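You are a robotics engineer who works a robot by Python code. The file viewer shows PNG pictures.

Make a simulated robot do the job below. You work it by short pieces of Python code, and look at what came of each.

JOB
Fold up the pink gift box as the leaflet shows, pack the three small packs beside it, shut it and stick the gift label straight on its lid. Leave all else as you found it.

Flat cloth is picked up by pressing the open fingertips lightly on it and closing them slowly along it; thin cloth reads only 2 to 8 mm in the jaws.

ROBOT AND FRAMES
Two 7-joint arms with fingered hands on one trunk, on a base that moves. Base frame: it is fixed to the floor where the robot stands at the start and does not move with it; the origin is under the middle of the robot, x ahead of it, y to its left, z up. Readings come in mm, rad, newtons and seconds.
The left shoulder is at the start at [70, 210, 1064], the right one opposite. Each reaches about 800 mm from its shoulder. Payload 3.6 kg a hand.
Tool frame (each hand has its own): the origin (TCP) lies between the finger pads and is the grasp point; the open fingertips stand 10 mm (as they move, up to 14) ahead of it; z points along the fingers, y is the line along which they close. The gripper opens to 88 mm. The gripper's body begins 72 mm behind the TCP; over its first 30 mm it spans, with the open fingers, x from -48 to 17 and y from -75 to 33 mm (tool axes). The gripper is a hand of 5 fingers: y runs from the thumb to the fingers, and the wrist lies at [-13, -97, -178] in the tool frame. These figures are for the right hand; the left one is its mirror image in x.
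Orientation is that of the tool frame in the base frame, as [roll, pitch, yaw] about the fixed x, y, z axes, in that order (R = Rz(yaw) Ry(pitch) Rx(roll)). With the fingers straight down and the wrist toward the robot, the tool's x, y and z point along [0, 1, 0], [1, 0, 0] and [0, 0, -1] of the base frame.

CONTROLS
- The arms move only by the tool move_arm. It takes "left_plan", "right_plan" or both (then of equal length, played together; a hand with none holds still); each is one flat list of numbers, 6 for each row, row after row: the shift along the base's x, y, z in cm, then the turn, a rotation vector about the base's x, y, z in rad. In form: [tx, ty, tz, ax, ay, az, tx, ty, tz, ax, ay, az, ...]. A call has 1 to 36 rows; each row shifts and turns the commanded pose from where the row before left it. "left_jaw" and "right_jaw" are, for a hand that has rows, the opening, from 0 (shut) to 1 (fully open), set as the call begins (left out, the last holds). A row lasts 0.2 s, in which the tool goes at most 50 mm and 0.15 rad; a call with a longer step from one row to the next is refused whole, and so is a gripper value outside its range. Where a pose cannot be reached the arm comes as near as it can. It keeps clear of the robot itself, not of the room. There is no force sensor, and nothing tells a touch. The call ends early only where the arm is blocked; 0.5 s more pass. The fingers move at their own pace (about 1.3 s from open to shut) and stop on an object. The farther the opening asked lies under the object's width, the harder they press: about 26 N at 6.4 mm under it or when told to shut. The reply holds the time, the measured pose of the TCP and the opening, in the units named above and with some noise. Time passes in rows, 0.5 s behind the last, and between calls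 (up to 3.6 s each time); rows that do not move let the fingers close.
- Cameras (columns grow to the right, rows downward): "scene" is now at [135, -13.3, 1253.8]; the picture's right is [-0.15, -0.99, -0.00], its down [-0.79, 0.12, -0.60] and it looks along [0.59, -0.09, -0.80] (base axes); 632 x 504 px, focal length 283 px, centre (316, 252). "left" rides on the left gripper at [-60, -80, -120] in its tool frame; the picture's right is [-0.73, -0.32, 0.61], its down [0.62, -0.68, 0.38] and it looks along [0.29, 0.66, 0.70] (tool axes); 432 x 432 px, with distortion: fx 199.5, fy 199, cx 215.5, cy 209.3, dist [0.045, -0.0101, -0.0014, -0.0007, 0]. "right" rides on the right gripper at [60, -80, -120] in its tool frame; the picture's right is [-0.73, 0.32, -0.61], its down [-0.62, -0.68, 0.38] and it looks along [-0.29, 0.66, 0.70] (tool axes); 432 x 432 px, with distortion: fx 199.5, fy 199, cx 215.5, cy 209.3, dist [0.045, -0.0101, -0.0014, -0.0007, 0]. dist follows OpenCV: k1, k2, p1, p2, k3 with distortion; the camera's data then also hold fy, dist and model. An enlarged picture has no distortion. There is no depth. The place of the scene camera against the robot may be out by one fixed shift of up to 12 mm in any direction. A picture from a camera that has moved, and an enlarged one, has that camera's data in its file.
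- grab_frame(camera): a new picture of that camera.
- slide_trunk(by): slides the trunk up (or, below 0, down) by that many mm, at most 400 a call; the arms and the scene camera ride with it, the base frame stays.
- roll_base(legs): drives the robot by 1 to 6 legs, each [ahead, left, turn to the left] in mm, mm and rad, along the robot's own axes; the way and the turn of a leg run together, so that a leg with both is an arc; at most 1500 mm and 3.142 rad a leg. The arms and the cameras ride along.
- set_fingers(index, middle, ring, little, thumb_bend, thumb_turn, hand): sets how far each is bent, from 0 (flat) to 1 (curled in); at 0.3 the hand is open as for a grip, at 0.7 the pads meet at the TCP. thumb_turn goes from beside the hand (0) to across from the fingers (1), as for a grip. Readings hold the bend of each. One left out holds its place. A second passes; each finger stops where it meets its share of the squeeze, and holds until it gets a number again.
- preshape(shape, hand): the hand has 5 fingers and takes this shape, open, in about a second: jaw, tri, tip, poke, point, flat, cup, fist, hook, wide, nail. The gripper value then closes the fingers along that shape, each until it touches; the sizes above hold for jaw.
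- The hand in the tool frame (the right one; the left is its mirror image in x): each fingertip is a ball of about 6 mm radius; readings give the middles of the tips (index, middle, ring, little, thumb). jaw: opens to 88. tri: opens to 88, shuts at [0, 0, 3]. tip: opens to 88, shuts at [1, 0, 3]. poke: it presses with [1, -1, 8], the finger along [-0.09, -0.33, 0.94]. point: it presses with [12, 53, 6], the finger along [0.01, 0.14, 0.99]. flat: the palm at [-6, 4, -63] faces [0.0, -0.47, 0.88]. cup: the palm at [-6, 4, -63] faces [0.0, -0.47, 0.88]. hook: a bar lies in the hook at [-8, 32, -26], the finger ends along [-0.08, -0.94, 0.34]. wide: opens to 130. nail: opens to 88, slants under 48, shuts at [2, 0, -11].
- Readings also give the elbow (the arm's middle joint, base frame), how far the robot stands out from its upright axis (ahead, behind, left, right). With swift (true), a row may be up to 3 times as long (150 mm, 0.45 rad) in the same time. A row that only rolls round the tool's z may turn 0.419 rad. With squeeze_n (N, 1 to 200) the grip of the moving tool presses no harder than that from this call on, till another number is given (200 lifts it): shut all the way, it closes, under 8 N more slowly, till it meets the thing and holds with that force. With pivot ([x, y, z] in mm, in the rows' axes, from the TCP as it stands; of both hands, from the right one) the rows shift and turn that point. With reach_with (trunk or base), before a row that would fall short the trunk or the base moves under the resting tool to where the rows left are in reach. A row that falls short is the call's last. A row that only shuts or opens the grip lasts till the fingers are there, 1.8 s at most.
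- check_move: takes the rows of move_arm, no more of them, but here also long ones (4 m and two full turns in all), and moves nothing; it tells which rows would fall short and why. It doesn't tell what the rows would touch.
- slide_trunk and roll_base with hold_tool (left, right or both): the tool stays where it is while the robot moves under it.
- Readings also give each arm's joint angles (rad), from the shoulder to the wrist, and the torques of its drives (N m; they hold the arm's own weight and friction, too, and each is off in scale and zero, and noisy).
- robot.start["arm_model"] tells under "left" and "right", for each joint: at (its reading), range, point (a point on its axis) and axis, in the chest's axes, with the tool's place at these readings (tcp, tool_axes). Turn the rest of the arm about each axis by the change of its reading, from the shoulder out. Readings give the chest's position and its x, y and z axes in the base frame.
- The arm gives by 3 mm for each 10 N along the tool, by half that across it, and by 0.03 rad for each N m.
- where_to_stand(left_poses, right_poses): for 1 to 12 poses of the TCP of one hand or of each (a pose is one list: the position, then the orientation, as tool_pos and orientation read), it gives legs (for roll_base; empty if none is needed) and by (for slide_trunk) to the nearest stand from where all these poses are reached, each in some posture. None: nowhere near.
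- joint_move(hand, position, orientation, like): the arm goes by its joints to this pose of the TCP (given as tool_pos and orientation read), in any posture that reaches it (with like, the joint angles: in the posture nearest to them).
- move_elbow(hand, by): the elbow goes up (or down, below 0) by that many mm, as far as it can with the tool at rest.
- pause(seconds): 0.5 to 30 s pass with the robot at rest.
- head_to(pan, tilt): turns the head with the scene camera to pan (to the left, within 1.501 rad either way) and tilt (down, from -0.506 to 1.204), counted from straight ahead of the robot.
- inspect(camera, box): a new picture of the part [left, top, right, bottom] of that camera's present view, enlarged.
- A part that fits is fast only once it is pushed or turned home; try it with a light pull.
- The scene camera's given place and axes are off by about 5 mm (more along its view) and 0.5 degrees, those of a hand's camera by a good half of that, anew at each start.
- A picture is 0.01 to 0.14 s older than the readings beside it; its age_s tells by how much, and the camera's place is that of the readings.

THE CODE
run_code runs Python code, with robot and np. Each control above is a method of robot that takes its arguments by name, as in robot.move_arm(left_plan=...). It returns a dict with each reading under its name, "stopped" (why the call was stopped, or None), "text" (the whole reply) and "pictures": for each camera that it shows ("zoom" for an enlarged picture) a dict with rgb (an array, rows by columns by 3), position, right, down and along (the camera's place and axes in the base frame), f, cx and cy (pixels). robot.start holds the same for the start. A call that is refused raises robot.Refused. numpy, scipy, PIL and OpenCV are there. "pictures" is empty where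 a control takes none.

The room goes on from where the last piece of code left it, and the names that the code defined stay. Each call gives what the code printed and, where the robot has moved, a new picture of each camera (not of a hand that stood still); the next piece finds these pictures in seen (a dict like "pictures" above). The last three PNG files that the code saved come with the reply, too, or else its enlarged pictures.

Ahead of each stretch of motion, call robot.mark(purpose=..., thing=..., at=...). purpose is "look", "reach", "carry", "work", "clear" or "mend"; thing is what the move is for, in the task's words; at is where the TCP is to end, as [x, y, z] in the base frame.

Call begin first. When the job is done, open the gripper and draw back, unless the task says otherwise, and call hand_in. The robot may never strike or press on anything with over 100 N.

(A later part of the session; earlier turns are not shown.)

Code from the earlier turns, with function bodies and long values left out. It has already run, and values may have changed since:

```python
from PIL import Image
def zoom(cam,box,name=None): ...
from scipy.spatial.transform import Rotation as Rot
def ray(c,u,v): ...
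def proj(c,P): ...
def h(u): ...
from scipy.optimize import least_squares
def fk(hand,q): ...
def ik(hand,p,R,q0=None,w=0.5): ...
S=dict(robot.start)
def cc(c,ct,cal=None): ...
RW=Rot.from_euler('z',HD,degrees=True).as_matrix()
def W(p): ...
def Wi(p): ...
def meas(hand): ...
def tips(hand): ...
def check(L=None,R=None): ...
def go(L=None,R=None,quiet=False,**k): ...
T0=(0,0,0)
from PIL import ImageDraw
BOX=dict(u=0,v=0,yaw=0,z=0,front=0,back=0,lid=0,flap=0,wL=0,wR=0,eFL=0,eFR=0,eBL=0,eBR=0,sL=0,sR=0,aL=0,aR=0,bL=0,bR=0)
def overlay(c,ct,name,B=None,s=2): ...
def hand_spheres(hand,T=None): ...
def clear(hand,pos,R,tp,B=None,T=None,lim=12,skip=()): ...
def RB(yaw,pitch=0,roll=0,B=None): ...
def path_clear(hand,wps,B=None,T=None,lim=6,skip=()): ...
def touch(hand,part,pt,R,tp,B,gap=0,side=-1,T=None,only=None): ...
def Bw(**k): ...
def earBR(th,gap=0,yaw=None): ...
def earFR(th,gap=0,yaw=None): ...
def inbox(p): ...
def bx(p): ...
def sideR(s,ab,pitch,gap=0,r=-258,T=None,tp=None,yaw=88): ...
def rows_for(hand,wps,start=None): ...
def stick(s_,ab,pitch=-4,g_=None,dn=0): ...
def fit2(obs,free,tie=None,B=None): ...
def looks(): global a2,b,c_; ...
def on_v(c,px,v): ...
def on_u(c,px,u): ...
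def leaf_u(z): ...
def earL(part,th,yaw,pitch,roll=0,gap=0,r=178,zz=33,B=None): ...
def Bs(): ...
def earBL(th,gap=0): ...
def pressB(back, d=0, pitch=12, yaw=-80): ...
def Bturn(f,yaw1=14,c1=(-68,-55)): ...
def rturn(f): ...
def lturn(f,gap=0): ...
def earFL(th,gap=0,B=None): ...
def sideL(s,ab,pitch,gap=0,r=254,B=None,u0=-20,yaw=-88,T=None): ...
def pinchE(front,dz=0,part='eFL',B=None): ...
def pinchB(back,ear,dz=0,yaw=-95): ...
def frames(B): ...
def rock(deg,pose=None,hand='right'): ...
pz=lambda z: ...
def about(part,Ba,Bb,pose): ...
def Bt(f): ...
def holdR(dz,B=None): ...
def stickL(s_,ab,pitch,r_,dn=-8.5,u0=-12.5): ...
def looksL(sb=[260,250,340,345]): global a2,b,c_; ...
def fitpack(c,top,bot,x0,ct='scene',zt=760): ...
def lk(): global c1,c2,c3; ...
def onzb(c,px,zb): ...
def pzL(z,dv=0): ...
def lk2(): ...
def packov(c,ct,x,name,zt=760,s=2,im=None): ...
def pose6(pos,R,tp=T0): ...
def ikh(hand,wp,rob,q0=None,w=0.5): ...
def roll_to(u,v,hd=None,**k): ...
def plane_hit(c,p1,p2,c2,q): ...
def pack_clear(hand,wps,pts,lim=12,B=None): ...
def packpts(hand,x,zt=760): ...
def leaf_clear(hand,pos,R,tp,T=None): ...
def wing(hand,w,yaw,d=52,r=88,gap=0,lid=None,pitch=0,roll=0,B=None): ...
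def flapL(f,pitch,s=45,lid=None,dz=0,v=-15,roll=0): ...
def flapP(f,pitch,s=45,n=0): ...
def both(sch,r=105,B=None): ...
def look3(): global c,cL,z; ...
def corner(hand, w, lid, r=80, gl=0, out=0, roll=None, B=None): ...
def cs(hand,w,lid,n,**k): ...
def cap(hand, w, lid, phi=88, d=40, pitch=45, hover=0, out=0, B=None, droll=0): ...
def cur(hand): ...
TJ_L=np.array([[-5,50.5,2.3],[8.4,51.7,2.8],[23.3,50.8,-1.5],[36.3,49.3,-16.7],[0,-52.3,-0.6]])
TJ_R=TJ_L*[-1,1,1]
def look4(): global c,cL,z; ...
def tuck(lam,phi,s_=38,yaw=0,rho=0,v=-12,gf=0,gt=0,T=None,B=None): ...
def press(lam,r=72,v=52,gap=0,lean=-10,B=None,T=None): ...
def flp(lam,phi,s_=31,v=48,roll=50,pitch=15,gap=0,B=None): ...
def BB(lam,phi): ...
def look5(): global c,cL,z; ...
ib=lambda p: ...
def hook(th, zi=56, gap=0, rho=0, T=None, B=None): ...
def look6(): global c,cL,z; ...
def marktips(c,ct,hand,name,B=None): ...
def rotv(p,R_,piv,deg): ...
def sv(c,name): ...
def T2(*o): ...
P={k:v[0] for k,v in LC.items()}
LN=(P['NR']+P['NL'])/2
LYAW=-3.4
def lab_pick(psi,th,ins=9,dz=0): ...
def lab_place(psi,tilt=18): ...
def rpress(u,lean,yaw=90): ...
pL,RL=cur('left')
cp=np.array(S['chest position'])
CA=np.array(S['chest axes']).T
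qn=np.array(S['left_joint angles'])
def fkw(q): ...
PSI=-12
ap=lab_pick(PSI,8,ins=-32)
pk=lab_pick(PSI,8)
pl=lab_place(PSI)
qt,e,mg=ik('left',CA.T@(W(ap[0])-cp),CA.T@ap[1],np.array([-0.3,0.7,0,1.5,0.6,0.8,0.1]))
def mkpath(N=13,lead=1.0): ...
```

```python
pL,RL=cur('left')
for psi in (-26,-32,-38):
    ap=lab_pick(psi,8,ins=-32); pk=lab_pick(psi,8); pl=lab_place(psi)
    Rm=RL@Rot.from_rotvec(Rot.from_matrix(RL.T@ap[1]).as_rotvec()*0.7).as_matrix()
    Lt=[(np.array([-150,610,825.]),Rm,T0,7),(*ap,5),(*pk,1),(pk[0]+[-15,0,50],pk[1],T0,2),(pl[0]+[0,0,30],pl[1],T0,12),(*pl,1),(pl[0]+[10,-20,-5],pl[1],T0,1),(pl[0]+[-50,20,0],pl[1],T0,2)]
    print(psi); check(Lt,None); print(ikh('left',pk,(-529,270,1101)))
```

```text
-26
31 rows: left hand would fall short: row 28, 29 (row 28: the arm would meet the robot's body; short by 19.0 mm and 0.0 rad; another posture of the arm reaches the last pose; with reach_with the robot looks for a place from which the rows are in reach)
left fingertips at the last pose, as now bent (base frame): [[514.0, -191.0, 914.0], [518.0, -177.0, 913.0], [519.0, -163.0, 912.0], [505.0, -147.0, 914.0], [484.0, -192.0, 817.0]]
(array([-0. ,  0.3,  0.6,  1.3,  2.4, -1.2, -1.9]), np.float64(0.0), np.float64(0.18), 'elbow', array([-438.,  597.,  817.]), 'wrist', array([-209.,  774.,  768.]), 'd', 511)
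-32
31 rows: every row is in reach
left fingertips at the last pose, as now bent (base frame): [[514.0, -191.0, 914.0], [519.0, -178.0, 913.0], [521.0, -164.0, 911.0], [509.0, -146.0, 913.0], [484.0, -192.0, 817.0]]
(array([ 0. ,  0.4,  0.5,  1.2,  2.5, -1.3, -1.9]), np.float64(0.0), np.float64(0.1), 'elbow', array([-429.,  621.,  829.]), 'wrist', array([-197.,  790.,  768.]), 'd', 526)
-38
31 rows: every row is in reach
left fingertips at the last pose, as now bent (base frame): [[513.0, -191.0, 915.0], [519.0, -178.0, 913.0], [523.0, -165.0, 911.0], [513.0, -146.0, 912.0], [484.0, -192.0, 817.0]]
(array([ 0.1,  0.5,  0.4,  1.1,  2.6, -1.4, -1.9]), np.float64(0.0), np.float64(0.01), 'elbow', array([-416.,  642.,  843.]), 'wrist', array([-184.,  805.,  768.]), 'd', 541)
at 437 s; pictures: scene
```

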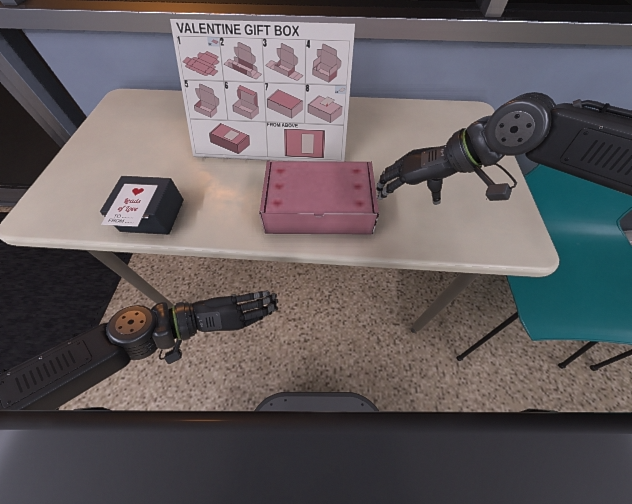

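```python
PSI=-32; LN=LN+[-2,-1,0]
ap=lab_pick(PSI,6,ins=-28)
Rm=RL@Rot.from_rotvec(Rot.from_matrix(RL.T@ap[1]).as_rotvec()*0.7).as_matrix()
Lw=[(np.array([-150,610,825.]),Rm,T0,7),(*ap,5)]
path_clear('left',Lw,BOX,TJ_L,lim=25)
robot.mark(purpose='reach',thing='gift label',at=[float(x) for x in W(lab_pick(PSI,6)[0])])
go(Lw,None,left_jaw=0.25)
def labov(c,ct,name,pts=None,hand='left'):
    im=Image.fromarray(c['rgb']); im=im.resize((im.width*2,im.height*2),Image.LANCZOS); d=ImageDraw.Draw(im); c_=cc(c,ct)
    Q=np.array([W(p) for p in (pts if pts is not None else [P[k] for k in ('FR','FL','NL','NR')])]); Q=np.vstack([Q,Q[:1]])
    d.line([tuple(x) for x in (proj(c_,Q)+0.5)*2],fill=(0,255,255),width=1); im.save(name)
cl1=zoom('left',[130,90,400,360]); labov(cl1,'left','a.png')
zs1=zoom('scene',[70,160,190,255]); labov(zs1,'scene','b.png')
print(S['left_fingertips'])
```

```text
left tcp [-89.1 670.9 838.1] err [-0.   0.4 -1.4] rot [ 0.2 -0.1 -0.1] w 33.6 elbow [-474.1  638.2  833.6]
   tips [[-87.7, 663.8, 860.1], [-80.1, 674.5, 859.4], [-73.8, 688.7, 861.8], [-74.4, 704.3, 863.0], [-90.8, 670.3, 815.0]]
   q [-0.15, 0.492, 0.438, 1.309, 2.716, -1.299, -1.953] tq [3.5, 9.76, 1.59, 4.73, 0.59, -0.21, 0.01] bend [0.55, 0.55, 0.55, 0.55, 0.54, 1.0]
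[[-4.9, 22.4, 2.9], [8.2, 21.7, 3.0], [23.4, 23.7, -0.4], [35.8, 23.8, -10.0], [-1.6, -23.1, 1.4]]
at 440 s; pictures: scene, left, a.png, b.png
```

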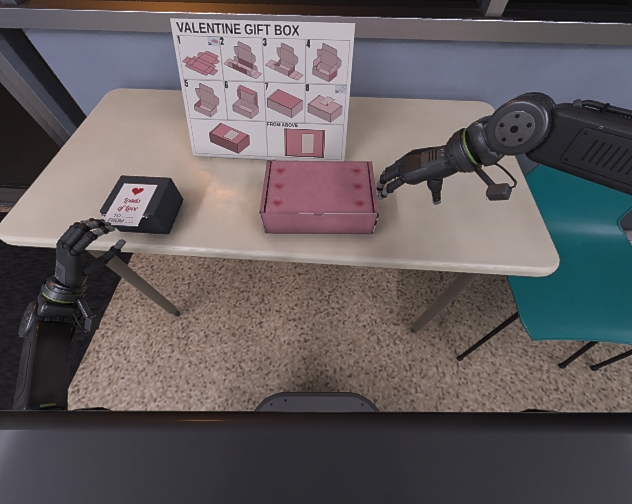

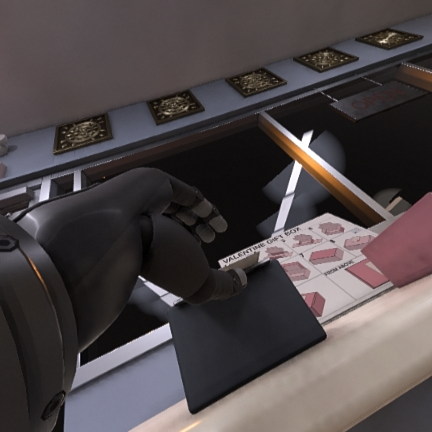

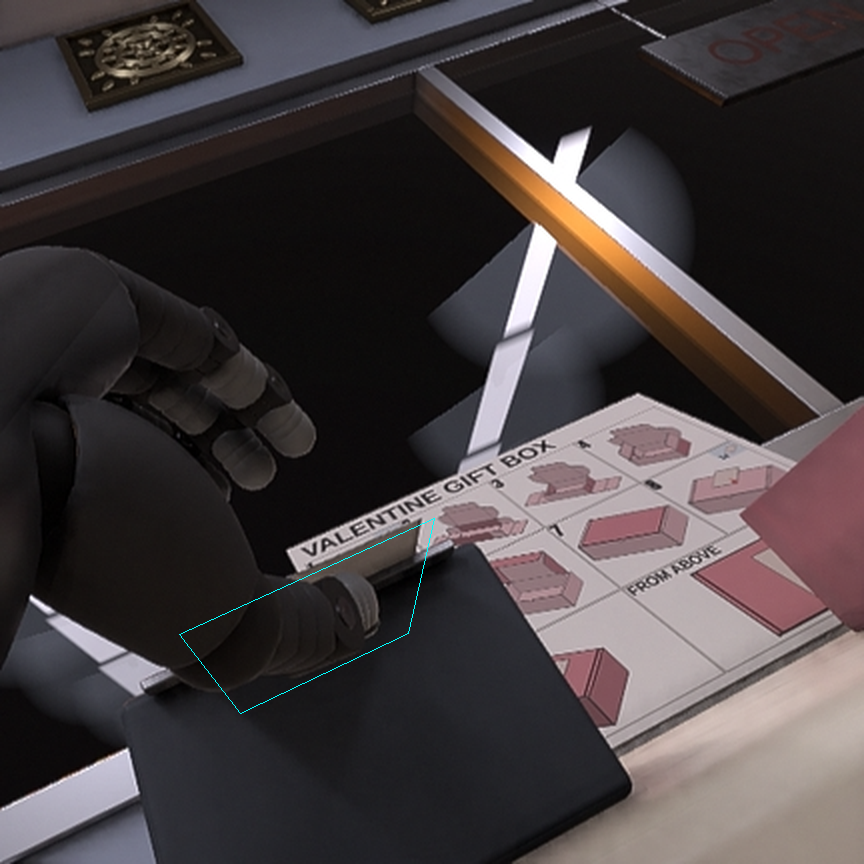

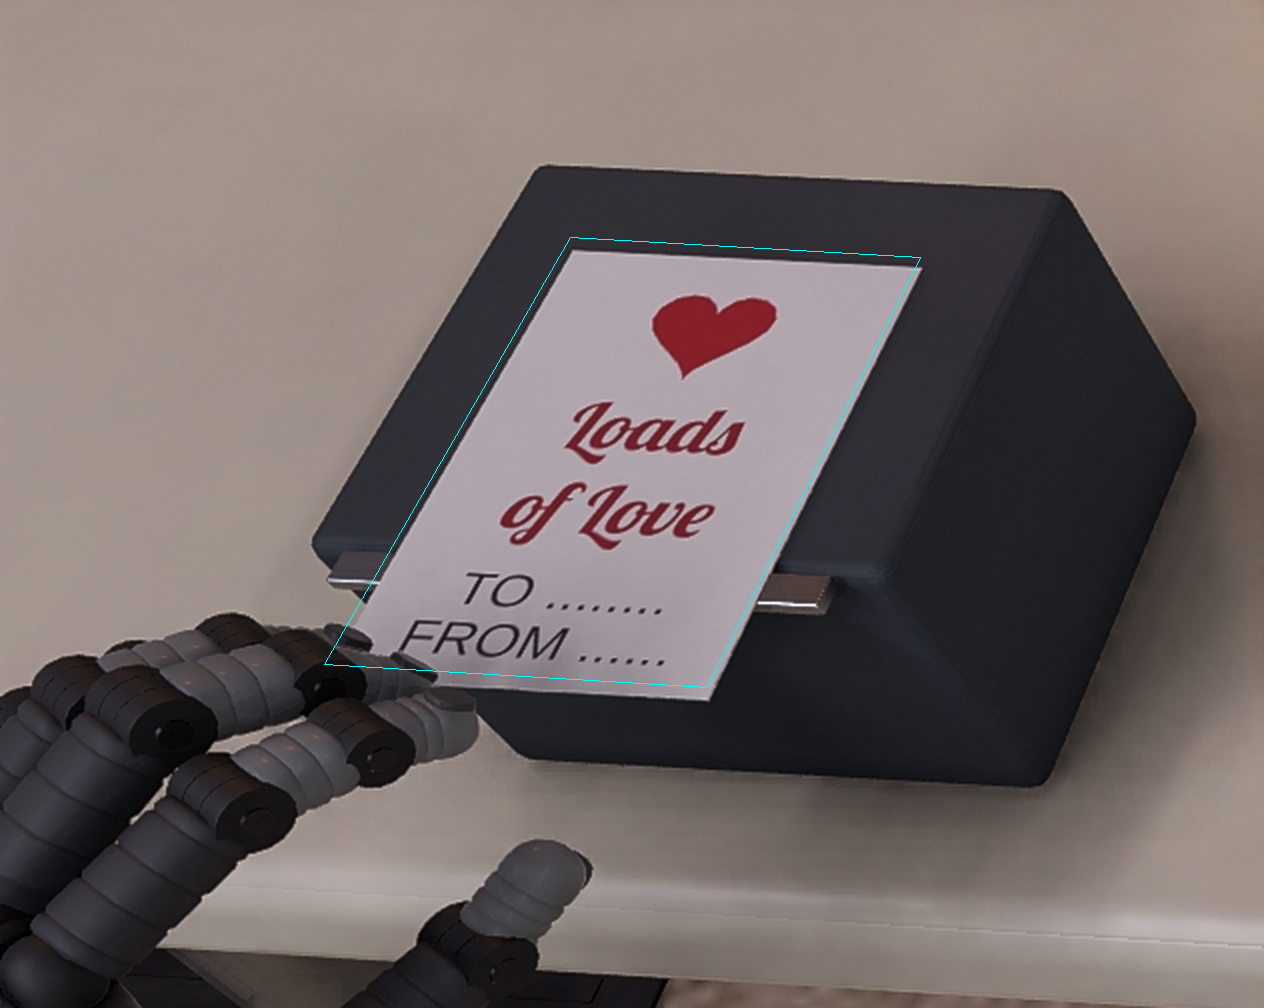

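```python
cl2=zoom('left',[215,225,295,305]); labov(cl2,'left','a.png')
a=T2((cc(cl1,'left'),421,519),(cc(zs1,'scene'),709,700)); b=T2((cc(cl1,'left'),452,547),(cc(zs1,'scene'),822,610)); c_=T2((cc(cl1,'left'),139,683),(cc(zs1,'scene'),328,580))
d_=T2((cc(cl1,'left'),631,793),(cc(zs1,'scene'),1045,783))
for x in (a,b,c_,d_): print(x[0].round(1),x[1])
cS1=cc(zs1,'scene')
print('index tip px',(proj(cS1,W(tips('left')[0]))[0]+0.5)*2,'thumb',(proj(cS1,W(tips('left')[4]))[0]+0.5)*2)
```

```text
[-62.9 634.3 838.6] [2.3, 2.3]
[-38.6 621.6 835.7] [2.1, 2.1]
[-33.7 721.  837.4] [2.9, 2.9]
[-28.5 612.3 762.9] [1.8, 1.8]
index tip px [422.5 733.8] thumb [528.  884.9]
at 440 s; pictures: a.png
```

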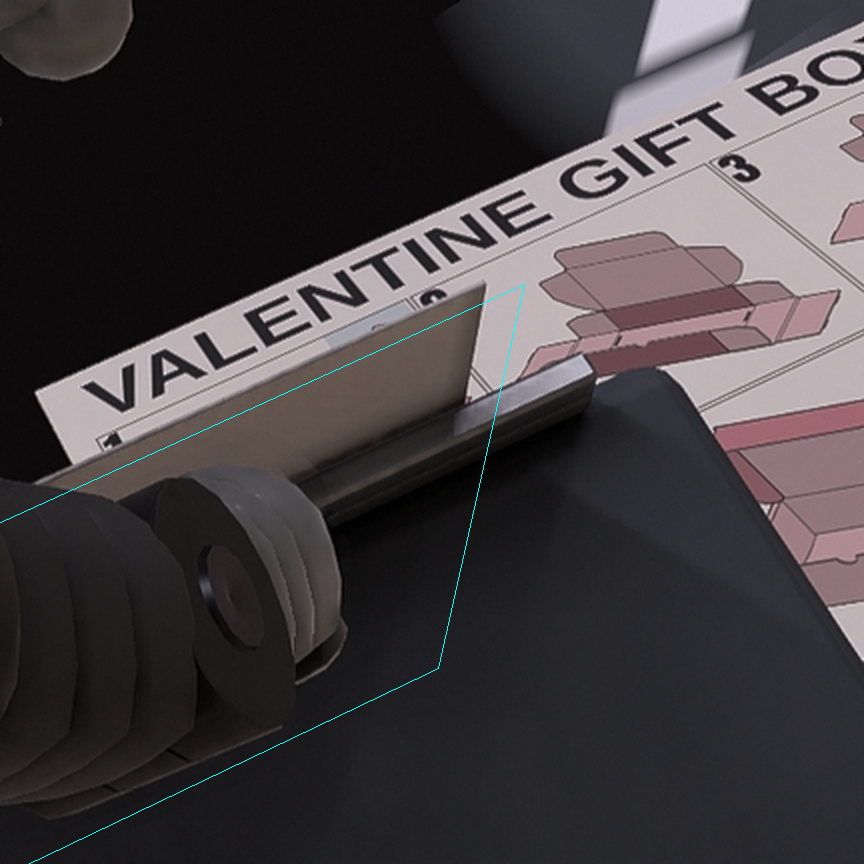

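```python
LN=np.array([-60.6,671.3,839.2]); pk=lab_pick(PSI,4,ins=11)
robot.mark(purpose='reach',thing='gift label',at=[float(x) for x in W(pk[0])])
go([(*pk,4)],None)
go([(*pk,1)],None,left_jaw=0.0,squeeze_n=12)
cl3=zoom('left',[160,150,300,290]); sv(cl3,'a.png')
zs2=zoom('scene',[70,160,190,255]); sv(zs2,'b.png')
print(S['left_fingertips'])
```

```text
left tcp [-51.9 670.5 836.9] err [-2.3 -0.2 -2.3] rot [ 0.2  0.3 -0.1] w 33.6 elbow [-429.5  637.5  831.8]
   tips [[-51.0, 663.8, 859.0], [-43.4, 674.4, 858.3], [-37.2, 688.7, 860.6], [-37.8, 704.3, 861.4], [-53.1, 669.4, 813.8]]
   q [0.007, 0.485, 0.386, 1.164, 2.684, -1.326, -1.969] tq [5.3, 10.27, 1.04, 4.69, 0.57, -0.18, 0.03] bend [0.55, 0.55, 0.55, 0.55, 0.54, 1.0]
left tcp [-50.6 670.9 838.6] err [-1.   0.3 -0.6] rot [0.3 0.2 0. ] w 0.0 elbow [-429.5  637.5  831.8]
   tips [[-51.2, 665.1, 839.8], [-43.7, 677.5, 840.4], [-35.5, 689.5, 841.0], [-37.5, 707.1, 840.3], [-49.8, 670.3, 832.2]]
   q [0.007, 0.485, 0.386, 1.166, 2.684, -1.325, -1.969] tq [4.91, 9.32, 0.53, 3.35, 0.14, -0.21, -0.01] bend [0.7, 0.71, 0.71, 0.72, 0.69, 1.0]
[[-5.1, 1.4, 2.8], [9.4, 1.9, 1.7], [23.9, 2.5, 1.4], [37.1, 0.8, -10.3], [0.0, -6.3, 1.5]]
at 443 s; pictures: scene, left, a.png, b.png
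```

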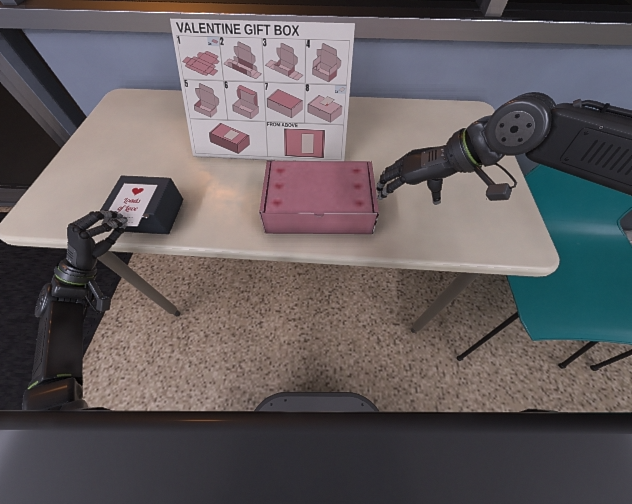

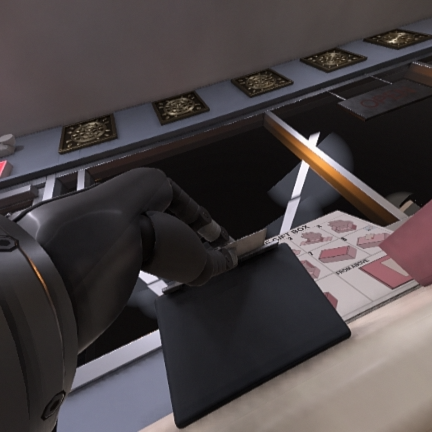

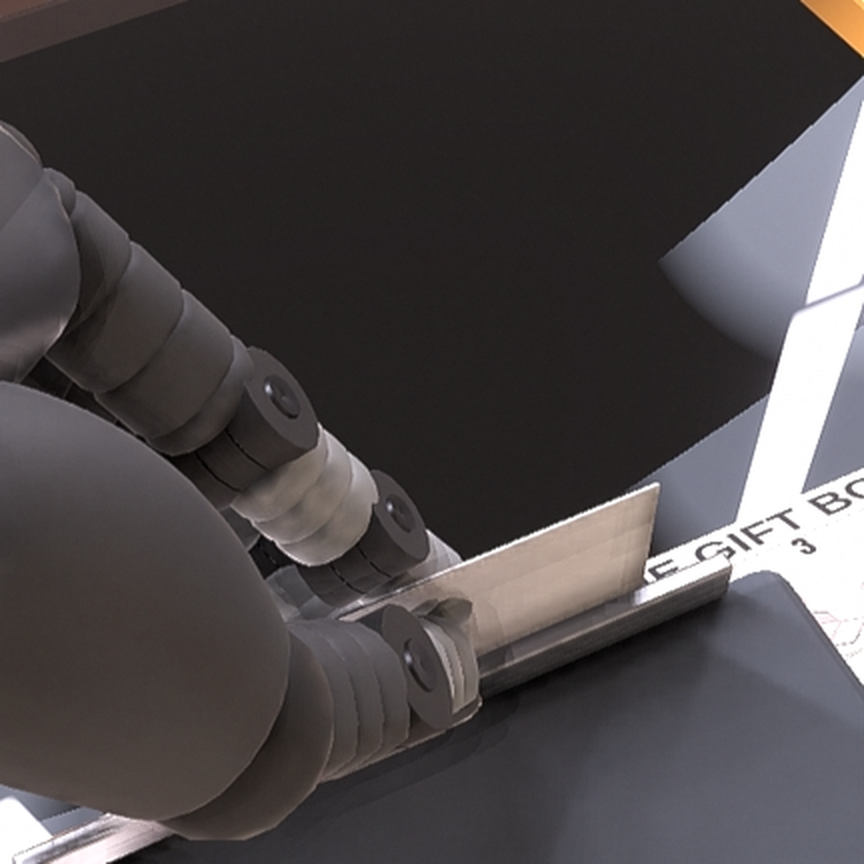

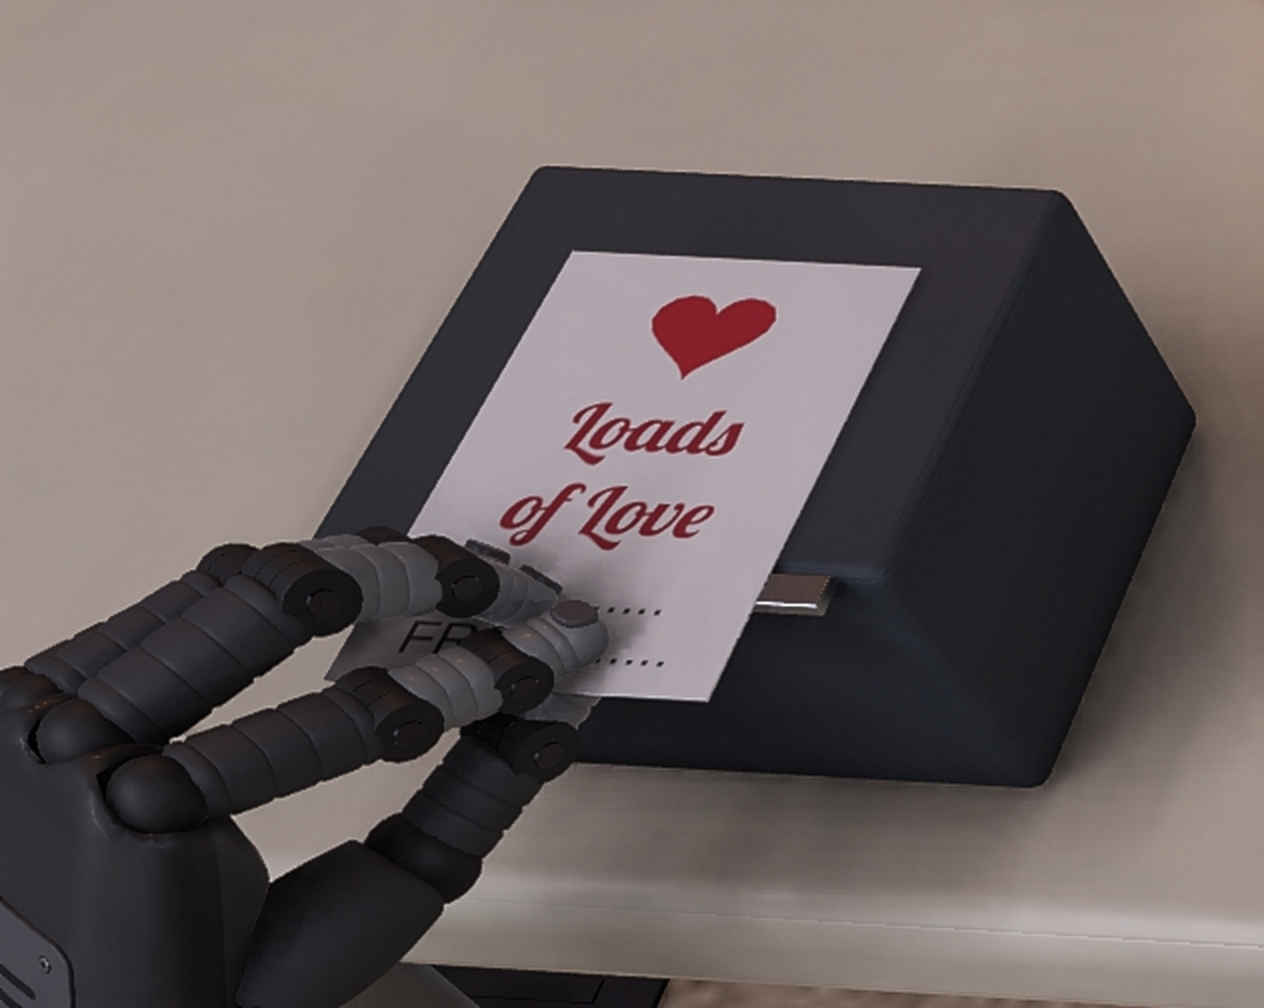

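```python
eL=np.array([np.cos(np.radians(LYAW)),np.sin(np.radians(LYAW)),0]); vL=np.array([-eL[1],eL[0],0]); far=LN+eL*113.3
def rot_about(p,R_,piv,ax,deg):
    Q=Rot.from_rotvec(ax*np.radians(deg)).as_matrix(); return piv+Q@(p-piv),RW@Q@RW.T@R_
pL,RL=cur('left')
p1,R1=rot_about(pL,RL,far,vL,4); p2,R2=rot_about(pL,RL,far,vL,10)
Lw=[(p1+[0,0,0.5],R1,T0,2),(p2+[-1,0,3],R2,T0,2),(p2+[-8,-6,32],R2,T0,3)]
check(Lw,None)
robot.mark(purpose='carry',thing='gift label',at=[float(x) for x in W(lab_place(PSI)[0])])
go(Lw,None)
cl3=zoom('left',[150,130,350,330]); sv(cl3,'a.png')
zs2=zoom('scene',[60,140,190,245]); sv(zs2,'b.png')
print(S['left_fingertips'])
```

```text
7 rows: every row is in reach
left fingertips at the last pose, as now bent (base frame): [[401.0, 194.0, 888.0], [406.0, 207.0, 888.0], [411.0, 221.0, 887.0], [406.0, 237.0, 887.0], [400.0, 199.0, 880.0]]
left tcp [-56.6 664.5 886.6] err [-0.6 -0.1 -2.4] rot [0.2 0.1 0.1] w 0.0 elbow [-466.7  634.3  831.4]
   tips [[-60.1, 657.5, 886.7], [-48.9, 672.1, 886.3], [-42.7, 683.3, 884.3], [-44.7, 699.0, 886.2], [-57.4, 662.7, 878.9]]
   q [-0.11, 0.464, 0.527, 1.529, 2.463, -1.07, -1.606] tq [4.92, 9.23, 1.53, 4.64, 0.72, -0.22, 0.0] bend [0.71, 0.72, 0.71, 0.72, 0.68, 1.0]
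[[-7.7, -0.3, 1.3], [10.7, 1.1, 1.8], [23.5, 0.0, 0.7], [35.0, 0.5, -10.3], [-1.2, -7.6, 2.1]]
at 445 s; pictures: scene, left, a.png, b.png
```

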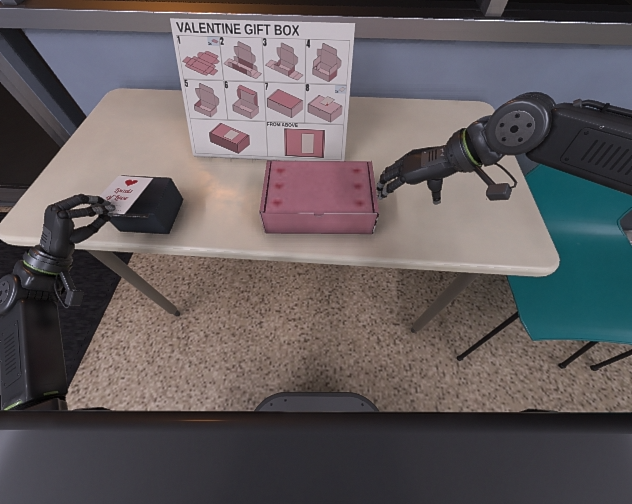

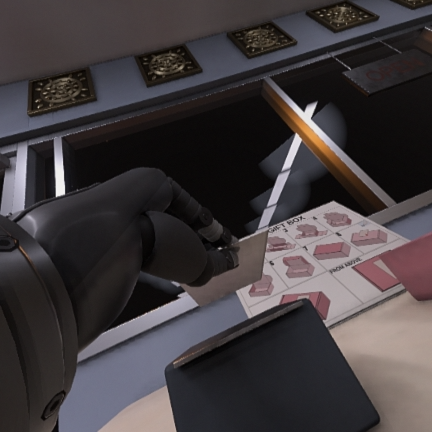

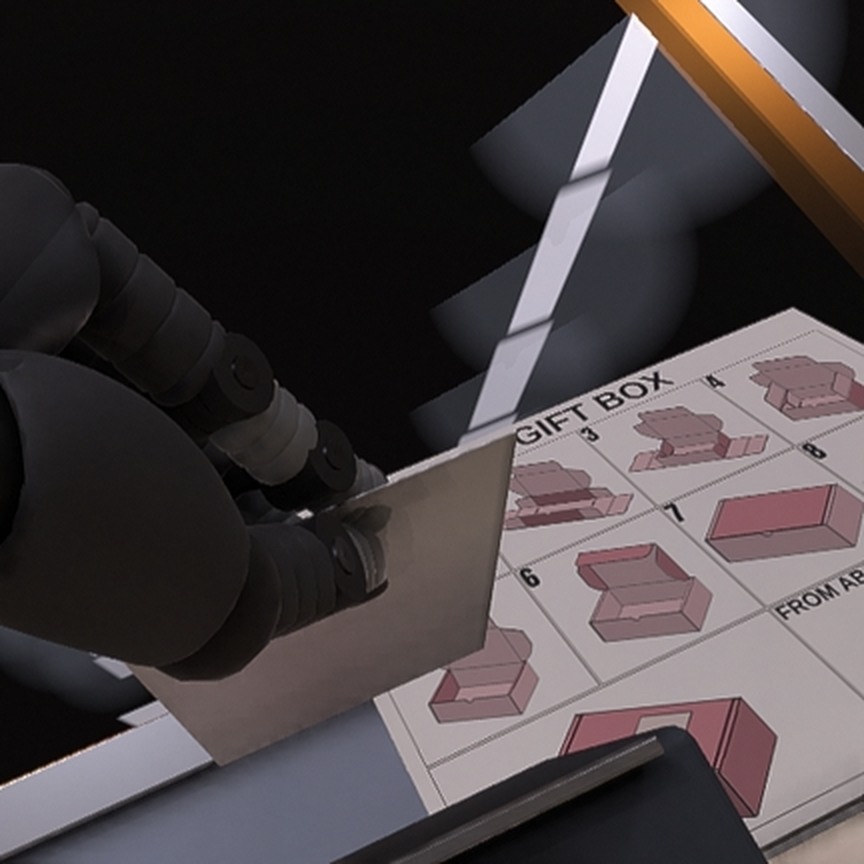

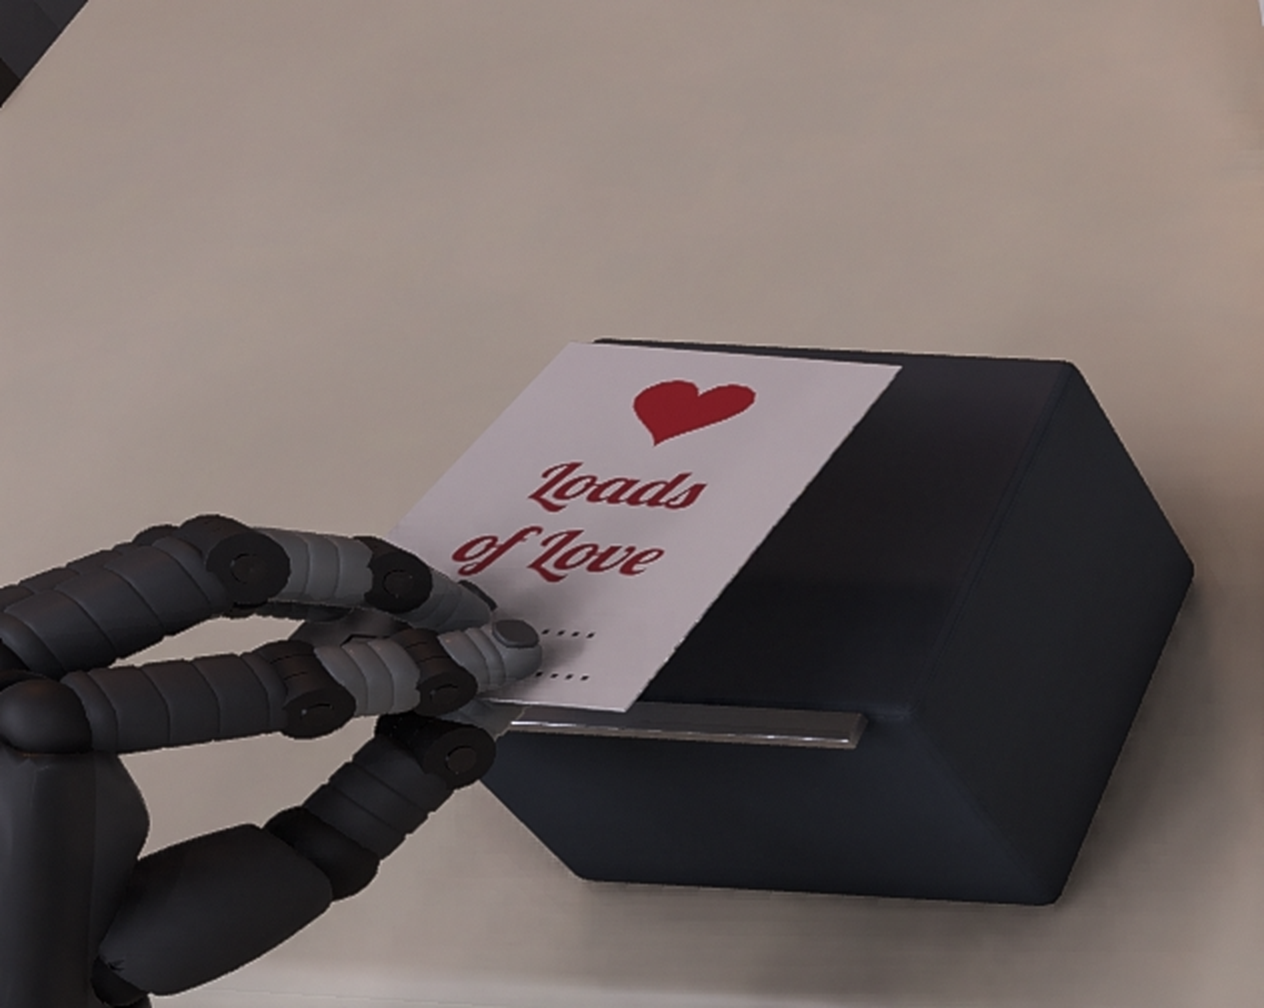

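```python
LL,LW=113.5,75.5
LCOR={'FR':(LL/2,-LW/2,0),'FL':(LL/2,LW/2,0),'NL':(-LL/2,LW/2,0),'NR':(-LL/2,-LW/2,0)}
def fitlab(obs,x0):
    cs_=[cc(o[0],o[1]) for o in obs]
    def f(x):
        Q=Rot.from_euler('xyz',x[3:],degrees=True).as_matrix(); res=[]
        for c_,o in zip(cs_,obs):
            Pw=W(x[:3]+Q@np.array(LCOR[o[2]])); res+=list((proj(c_,Pw)[0]-[h(o[3][0]),h(o[3][1])])/c_['f']*np.linalg.norm(Pw-c_['position']))
        return np.array(res)
    s=least_squares(f,x0); print('label',s.x.round(1),'res',s.fun.round(1)); return s.x
xl=fitlab([(cl3,'left','NR',(516,431)),(cl3,'left','FR',(484,648)),(cl3,'left','FL',(219,767)),(zs2,'scene','FR',(902,367)),(zs2,'scene','FL',(571,343)),(zs2,'scene','NR',(627,711))],[-10,662,880,0,10,-3])
def lab_in_hand(xl):
    p,R_=meas('left'); return R_.T@(W(xl[:3])-p),R_.T@RW@Rot.from_euler('xyz',xl[3:],degrees=True).as_matrix()
LH=lab_in_hand(xl); print(LH[0].round(1),LH[1].round(3))
z=zoom('scene',[245,140,395,260]); overlay(z,'scene','a.png')
c=zoom('right',[130,90,300,260]); overlay(c,'right','c.png')
cl4=zoom('left',[150,130,350,330]); sv(cl4,'b.png')
```

```text
label [-11.9 661.2 877.6   0.2   9.5  -4.8] res [ 2.8  1.2  2.1  0.8  3.8  0.6 -2.1 -0.9 -2.2 -0.6 -1.8 -1.6]
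[23.7  1.8 39.1] [[ 0.5  0.9 -0. ]
 [ 0.1 -0.   1. ]
 [ 0.9 -0.5 -0.1]]
at 445 s; pictures: a.png, c.png, b.png
```

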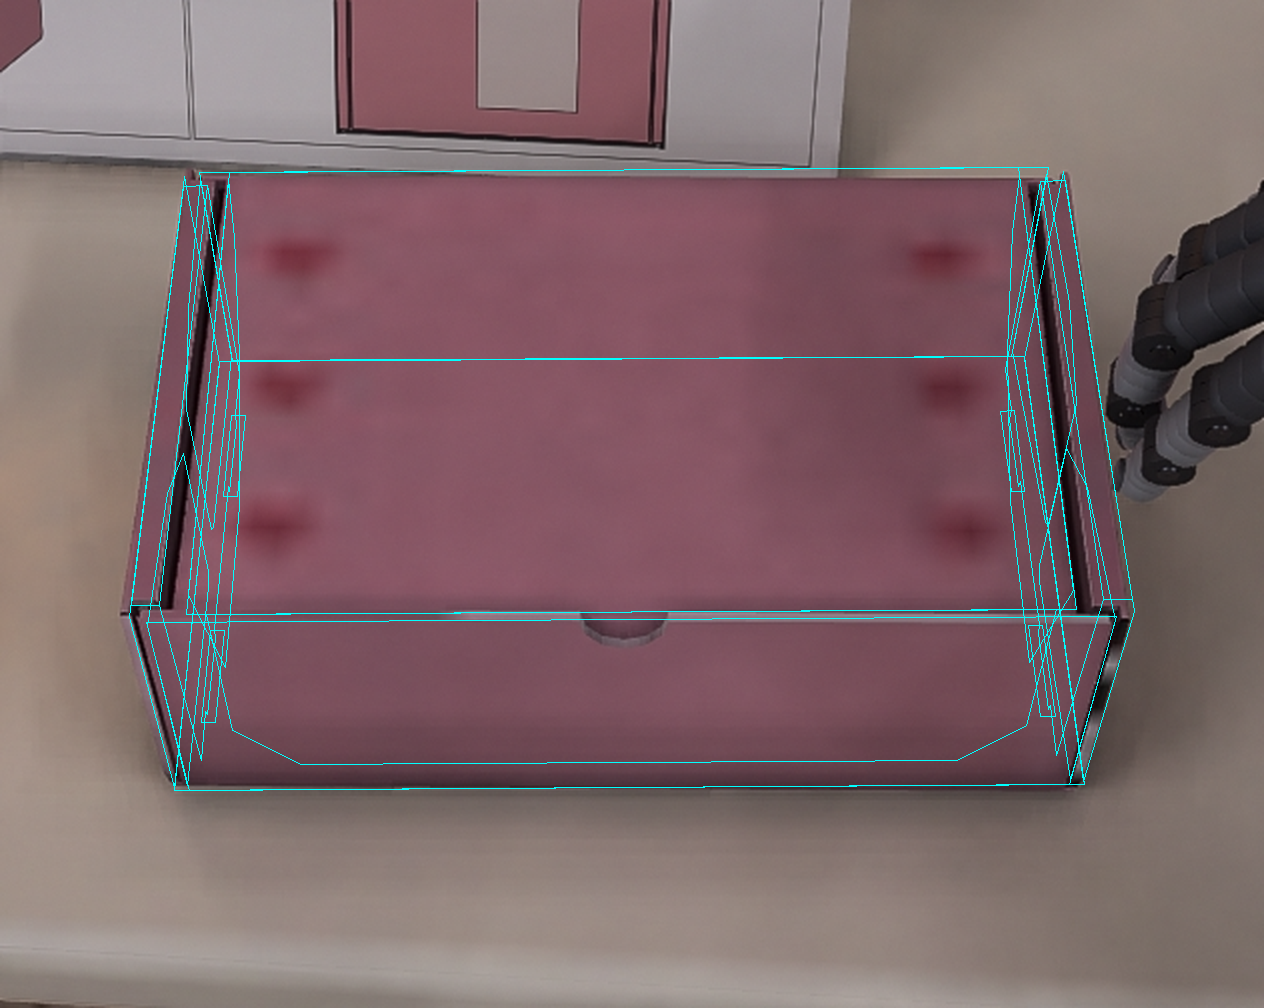

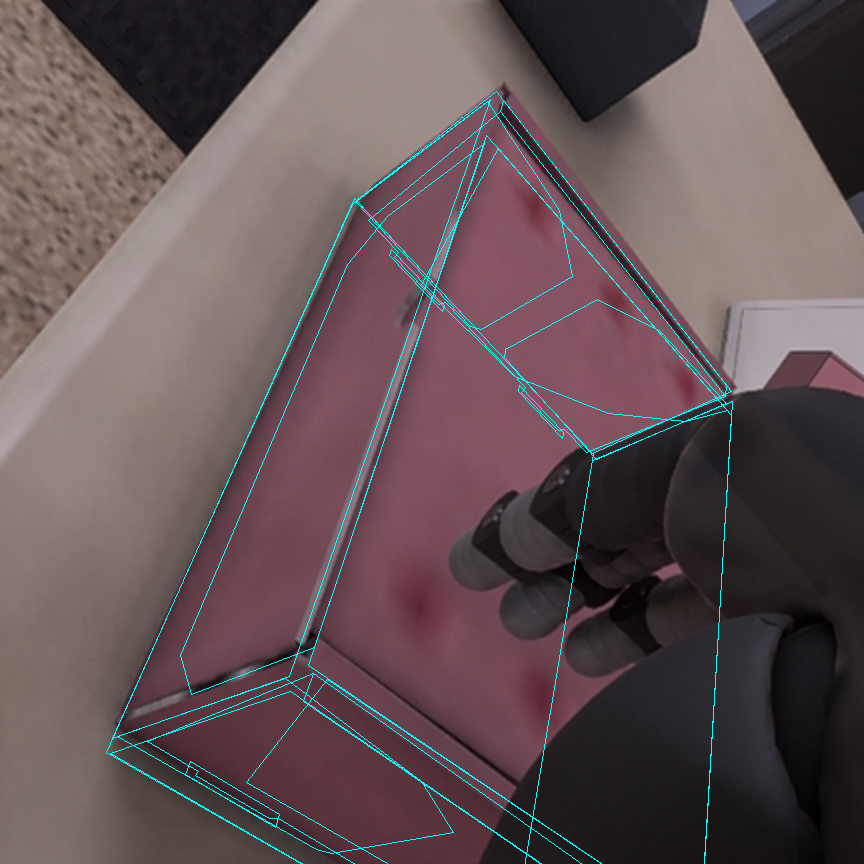

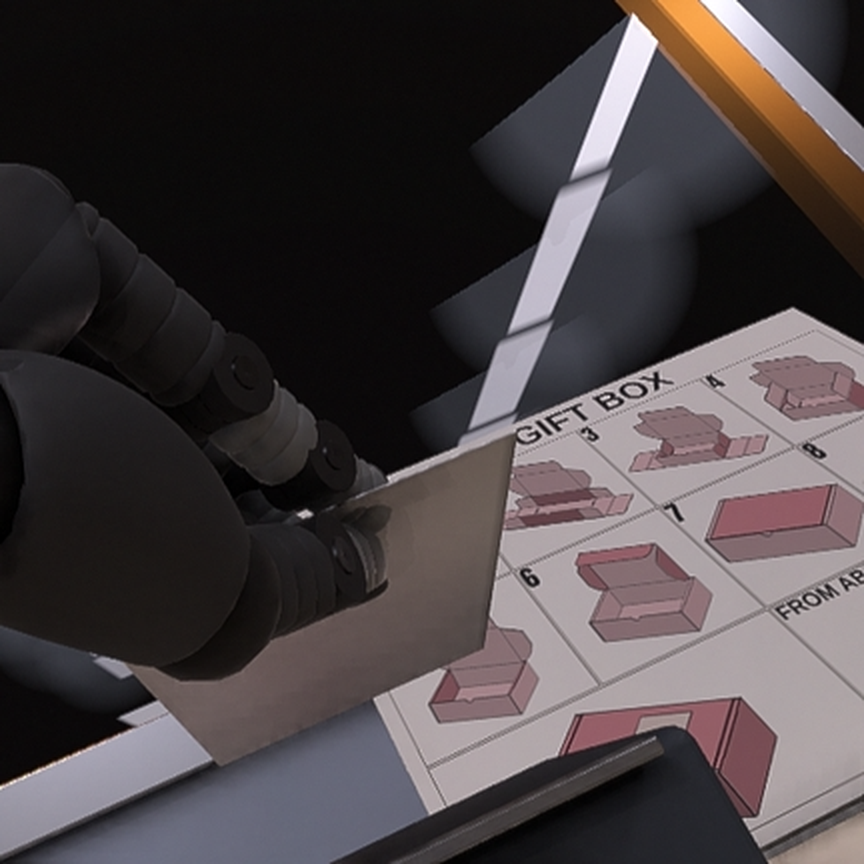

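```python
obs=[(z,'scene','front',(-152,120.5,-1.2),(143,616)),(z,'scene','front',(-152,-120.5,-1.2),(1113,618)),(z,'scene','back',(153,122,-2.5),(193,171)),(z,'scene','back',(153,-122,-2.5),(1067,174)),
(z,'scene','base',(-83.5,120.5,-2.5),(182,787)),(z,'scene','base',(-83.5,-120.5,-2.5),(1068,790)),
(c,'right','front',(-152,-120.5,-1.2),(303,645)),(c,'right','front',(-152,120.5,-1.2),(501,90)),(c,'right','base',(-83.5,-124,-2.5),(116,730))]
Bs=fit2(obs[:6],['u','v','yaw']); Br=fit2(obs[6:],['u','v','yaw']); BOX.update(fit2(obs,['u','v','yaw']))
p,R_=meas('left'); c4=cc(cl4,'left'); TH=[]
for px in [(385,585),(340,612),(280,637),(240,668),(185,682),(160,667),(60,640),(0,615)]:
    o,d=ray(c4,h(px[0]),h(px[1])); o=R_.T@(o-p); d=R_.T@d; TH.append(o+d*(-1-o[0])/d[0]); print(px,TH[-1].round(1))
def lab_pose(tilt,hover=0,du=0,dv=0,dyaw=0,LH_=None):
    t_,Rl=LH_ or LH
    Q=Rot.from_euler('z',BOX['yaw']+dyaw,degrees=True).as_matrix()@Rot.from_euler('y',tilt,degrees=True).as_matrix()
    farp=bx((LL/2+du,-20+dv,73.5+hover)); cen=farp-Q@[LL/2,0,0]; R=RW@Q@Rl.T
    return (Wi(W(cen)-R@t_),R,T0)
Fb=np.linalg.inv(frames(BOX)['base']); ib=lambda p:(Fb@np.r_[p,1])[:3]
for tilt in (12,15,18,21):
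    wp=lab_pose(tilt); print(tilt,ib(wp[0]).round(1),[ib(Wi(W(wp[0])+wp[1]@t)).round()[[0,2]].tolist() for t in TH],clear('left',*wp,lim=25))
```

```text
{'u': 54.1, 'v': 265.1, 'yaw': -0.1} res mm [ 0.   0.6  0.2  1.3  2.2 -3.4 -2.8 -3.3  1.2  2.2 -0.7  2.7]
{'u': 56.5, 'v': 273.3, 'yaw': 0.5} res mm [ 0.6  0.8 -1.1  0.9 -0.2 -1.4]
{'u': 54.7, 'v': 266.7, 'yaw': -0.2} res mm [-1.6  0.  -1.6  0.8  0.6 -3.9 -4.6 -3.7 -0.4  1.6 -2.5  2.2 -3.4  3.7 -2.4  3.7 -5.3  2. ]
(385, 585) [-1.  -6.1 11.9]
(340, 612) [ -1.  -15.4  -8.4]
(280, 637) [ -1.  -22.7 -27.5]
(240, 668) [ -1.  -28.6 -38.6]
(185, 682) [ -1.  -31.7 -49.3]
(160, 667) [ -1.  -30.4 -52.8]
(60, 640) [ -1.  -29.3 -66.3]
(0, 615) [ -1.  -27.8 -73.1]
12 [-43.2 -20.5  96.2] [[-36.0, 87.0], [-55.0, 84.0], [-73.0, 81.0], [-83.0, 79.0], [-93.0, 78.0], [-96.0, 81.0], [-106.0, 85.0], [-112.0, 88.0]] {'front:palm': 19.8, 'front:thumb': 10.3, 'lid:f1': 19.5, 'lid:f2': 17.1, 'lid:f0': 20.8, 'lid:f3': 19.1, 'lid:thumb': 12.4, 'flap:thumb': 15.7}
15 [-41.8 -20.5 101.4] [[-35.0, 92.0], [-54.0, 90.0], [-72.0, 88.0], [-83.0, 86.0], [-93.0, 86.0], [-95.0, 88.0], [-106.0, 94.0], [-111.0, 97.0]] {'front:thumb': 17.6, 'lid:f1': 24.3, 'lid:f2': 21.6, 'lid:f3': 23.8, 'lid:thumb': 17.6, 'flap:thumb': 22.6}
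18 [-40.2 -20.5 106.5] [[-34.0, 97.0], [-53.0, 95.0], [-71.0, 95.0], [-82.0, 93.0], [-92.0, 94.0], [-94.0, 96.0], [-104.0, 102.0], [-109.0, 106.0]] {'front:thumb': 24.8, 'lid:thumb': 22.8}
21 [-38.4 -20.5 111.6] [[-32.0, 102.0], [-52.0, 101.0], [-70.0, 102.0], [-81.0, 100.0], [-90.0, 102.0], [-93.0, 104.0], [-103.0, 110.0], [-107.0, 114.0]] {}
at 445 s; pictures: none, as the robot has not moved
```

```python
BOX.update(u=54.4,v=265.5,yaw=0.0)
Fb=np.linalg.inv(frames(BOX)['base'])
h1=lab_pose(12,hover=34,dv=130); h2=lab_pose(14,hover=22,dv=25); h3=lab_pose(15,hover=9)
Lw=[(*h1,8),(*h2,3),(*h3,3)]
RP=RB(90,0,-8)
Rw=[(bx((10,-120,160)),RB(85,0,-9),T0,5),(bx((48,-20,135)),RP,T0,9)]
path_clear('right',Rw,BOX,TJ_R,lim=20); path_clear('left',Lw,BOX,None,lim=12); check(Lw,Rw)
robot.mark(purpose='carry',thing='gift label',at=[float(x) for x in W(lab_pose(15)[0])])
go(Lw,Rw,right_jaw=0.27)
z=zoom('scene',[245,140,395,260]); sv(z,'a.png')
c=zoom('right',[30,60,330,360]); sv(c,'c.png')
cl4=zoom('left',[150,130,350,330]); sv(cl4,'b.png')
print(S['left_fingertips'],S['right_fingertips'])
```

```text
14 rows: every row is in reach
left fingertips at the last pose, as now bent (base frame): [[550.0, -206.0, 871.0], [556.0, -189.0, 871.0], [559.0, -176.0, 868.0], [552.0, -161.0, 870.0], [550.0, -200.0, 864.0]]
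right fingertips at the last pose, as now bent (base frame): [[626.0, -131.0, 895.0], [640.0, -127.0, 895.0], [653.0, -124.0, 901.0], [663.0, -124.0, 918.0], [651.0, -231.0, 895.0]]
left tcp [ 12.1 244.7 870.9] err [-0.5 -0.3 -2.5] rot [0.1 0.  0. ] w 0.0 elbow [-437.2  435.6  796.2]
   tips [[10.3, 237.0, 869.6], [17.1, 251.6, 868.8], [23.0, 264.6, 866.8], [20.8, 281.0, 869.1], [10.9, 242.5, 861.4]]
   q [-0.012, -0.115, -0.328, 1.766, 2.129, -0.199, -2.053] tq [6.6, -2.37, -2.51, 5.9, 0.2, -0.35, 0.07] bend [0.71, 0.72, 0.72, 0.72, 0.68, 1.0]
right tcp [102.8 243.7 896.2] err [ 0.4 -1.8 -1.8] rot [ 0.3 -0.  -0.2] w 35.4 elbow [-159.9   -9.9 1083.3]
   tips [[98.7, 267.8, 892.2], [112.0, 266.7, 894.2], [125.7, 267.5, 899.0], [137.1, 269.2, 911.2], [102.6, 219.5, 893.5]]
   q [1.515, 0.333, -1.55, 0.997, 2.004, -1.065, -1.082] tq [16.41, 0.83, 5.7, 0.25, 0.29, 0.32, -0.06] bend [0.54, 0.54, 0.54, 0.53, 0.53, 1.0]
[[-7.3, -1.6, 2.8], [8.7, -0.6, 1.2], [23.1, -0.9, 0.0], [35.8, 0.0, -10.7], [-1.1, -9.3, 3.0]] [[4.7, 24.0, 3.5], [-8.7, 23.0, 3.4], [-22.9, 23.9, 0.5], [-35.9, 25.7, -10.0], [0.5, -24.2, 2.5]]
at 449 s; pictures: scene, right, left, a.png, c.png, b.png
```

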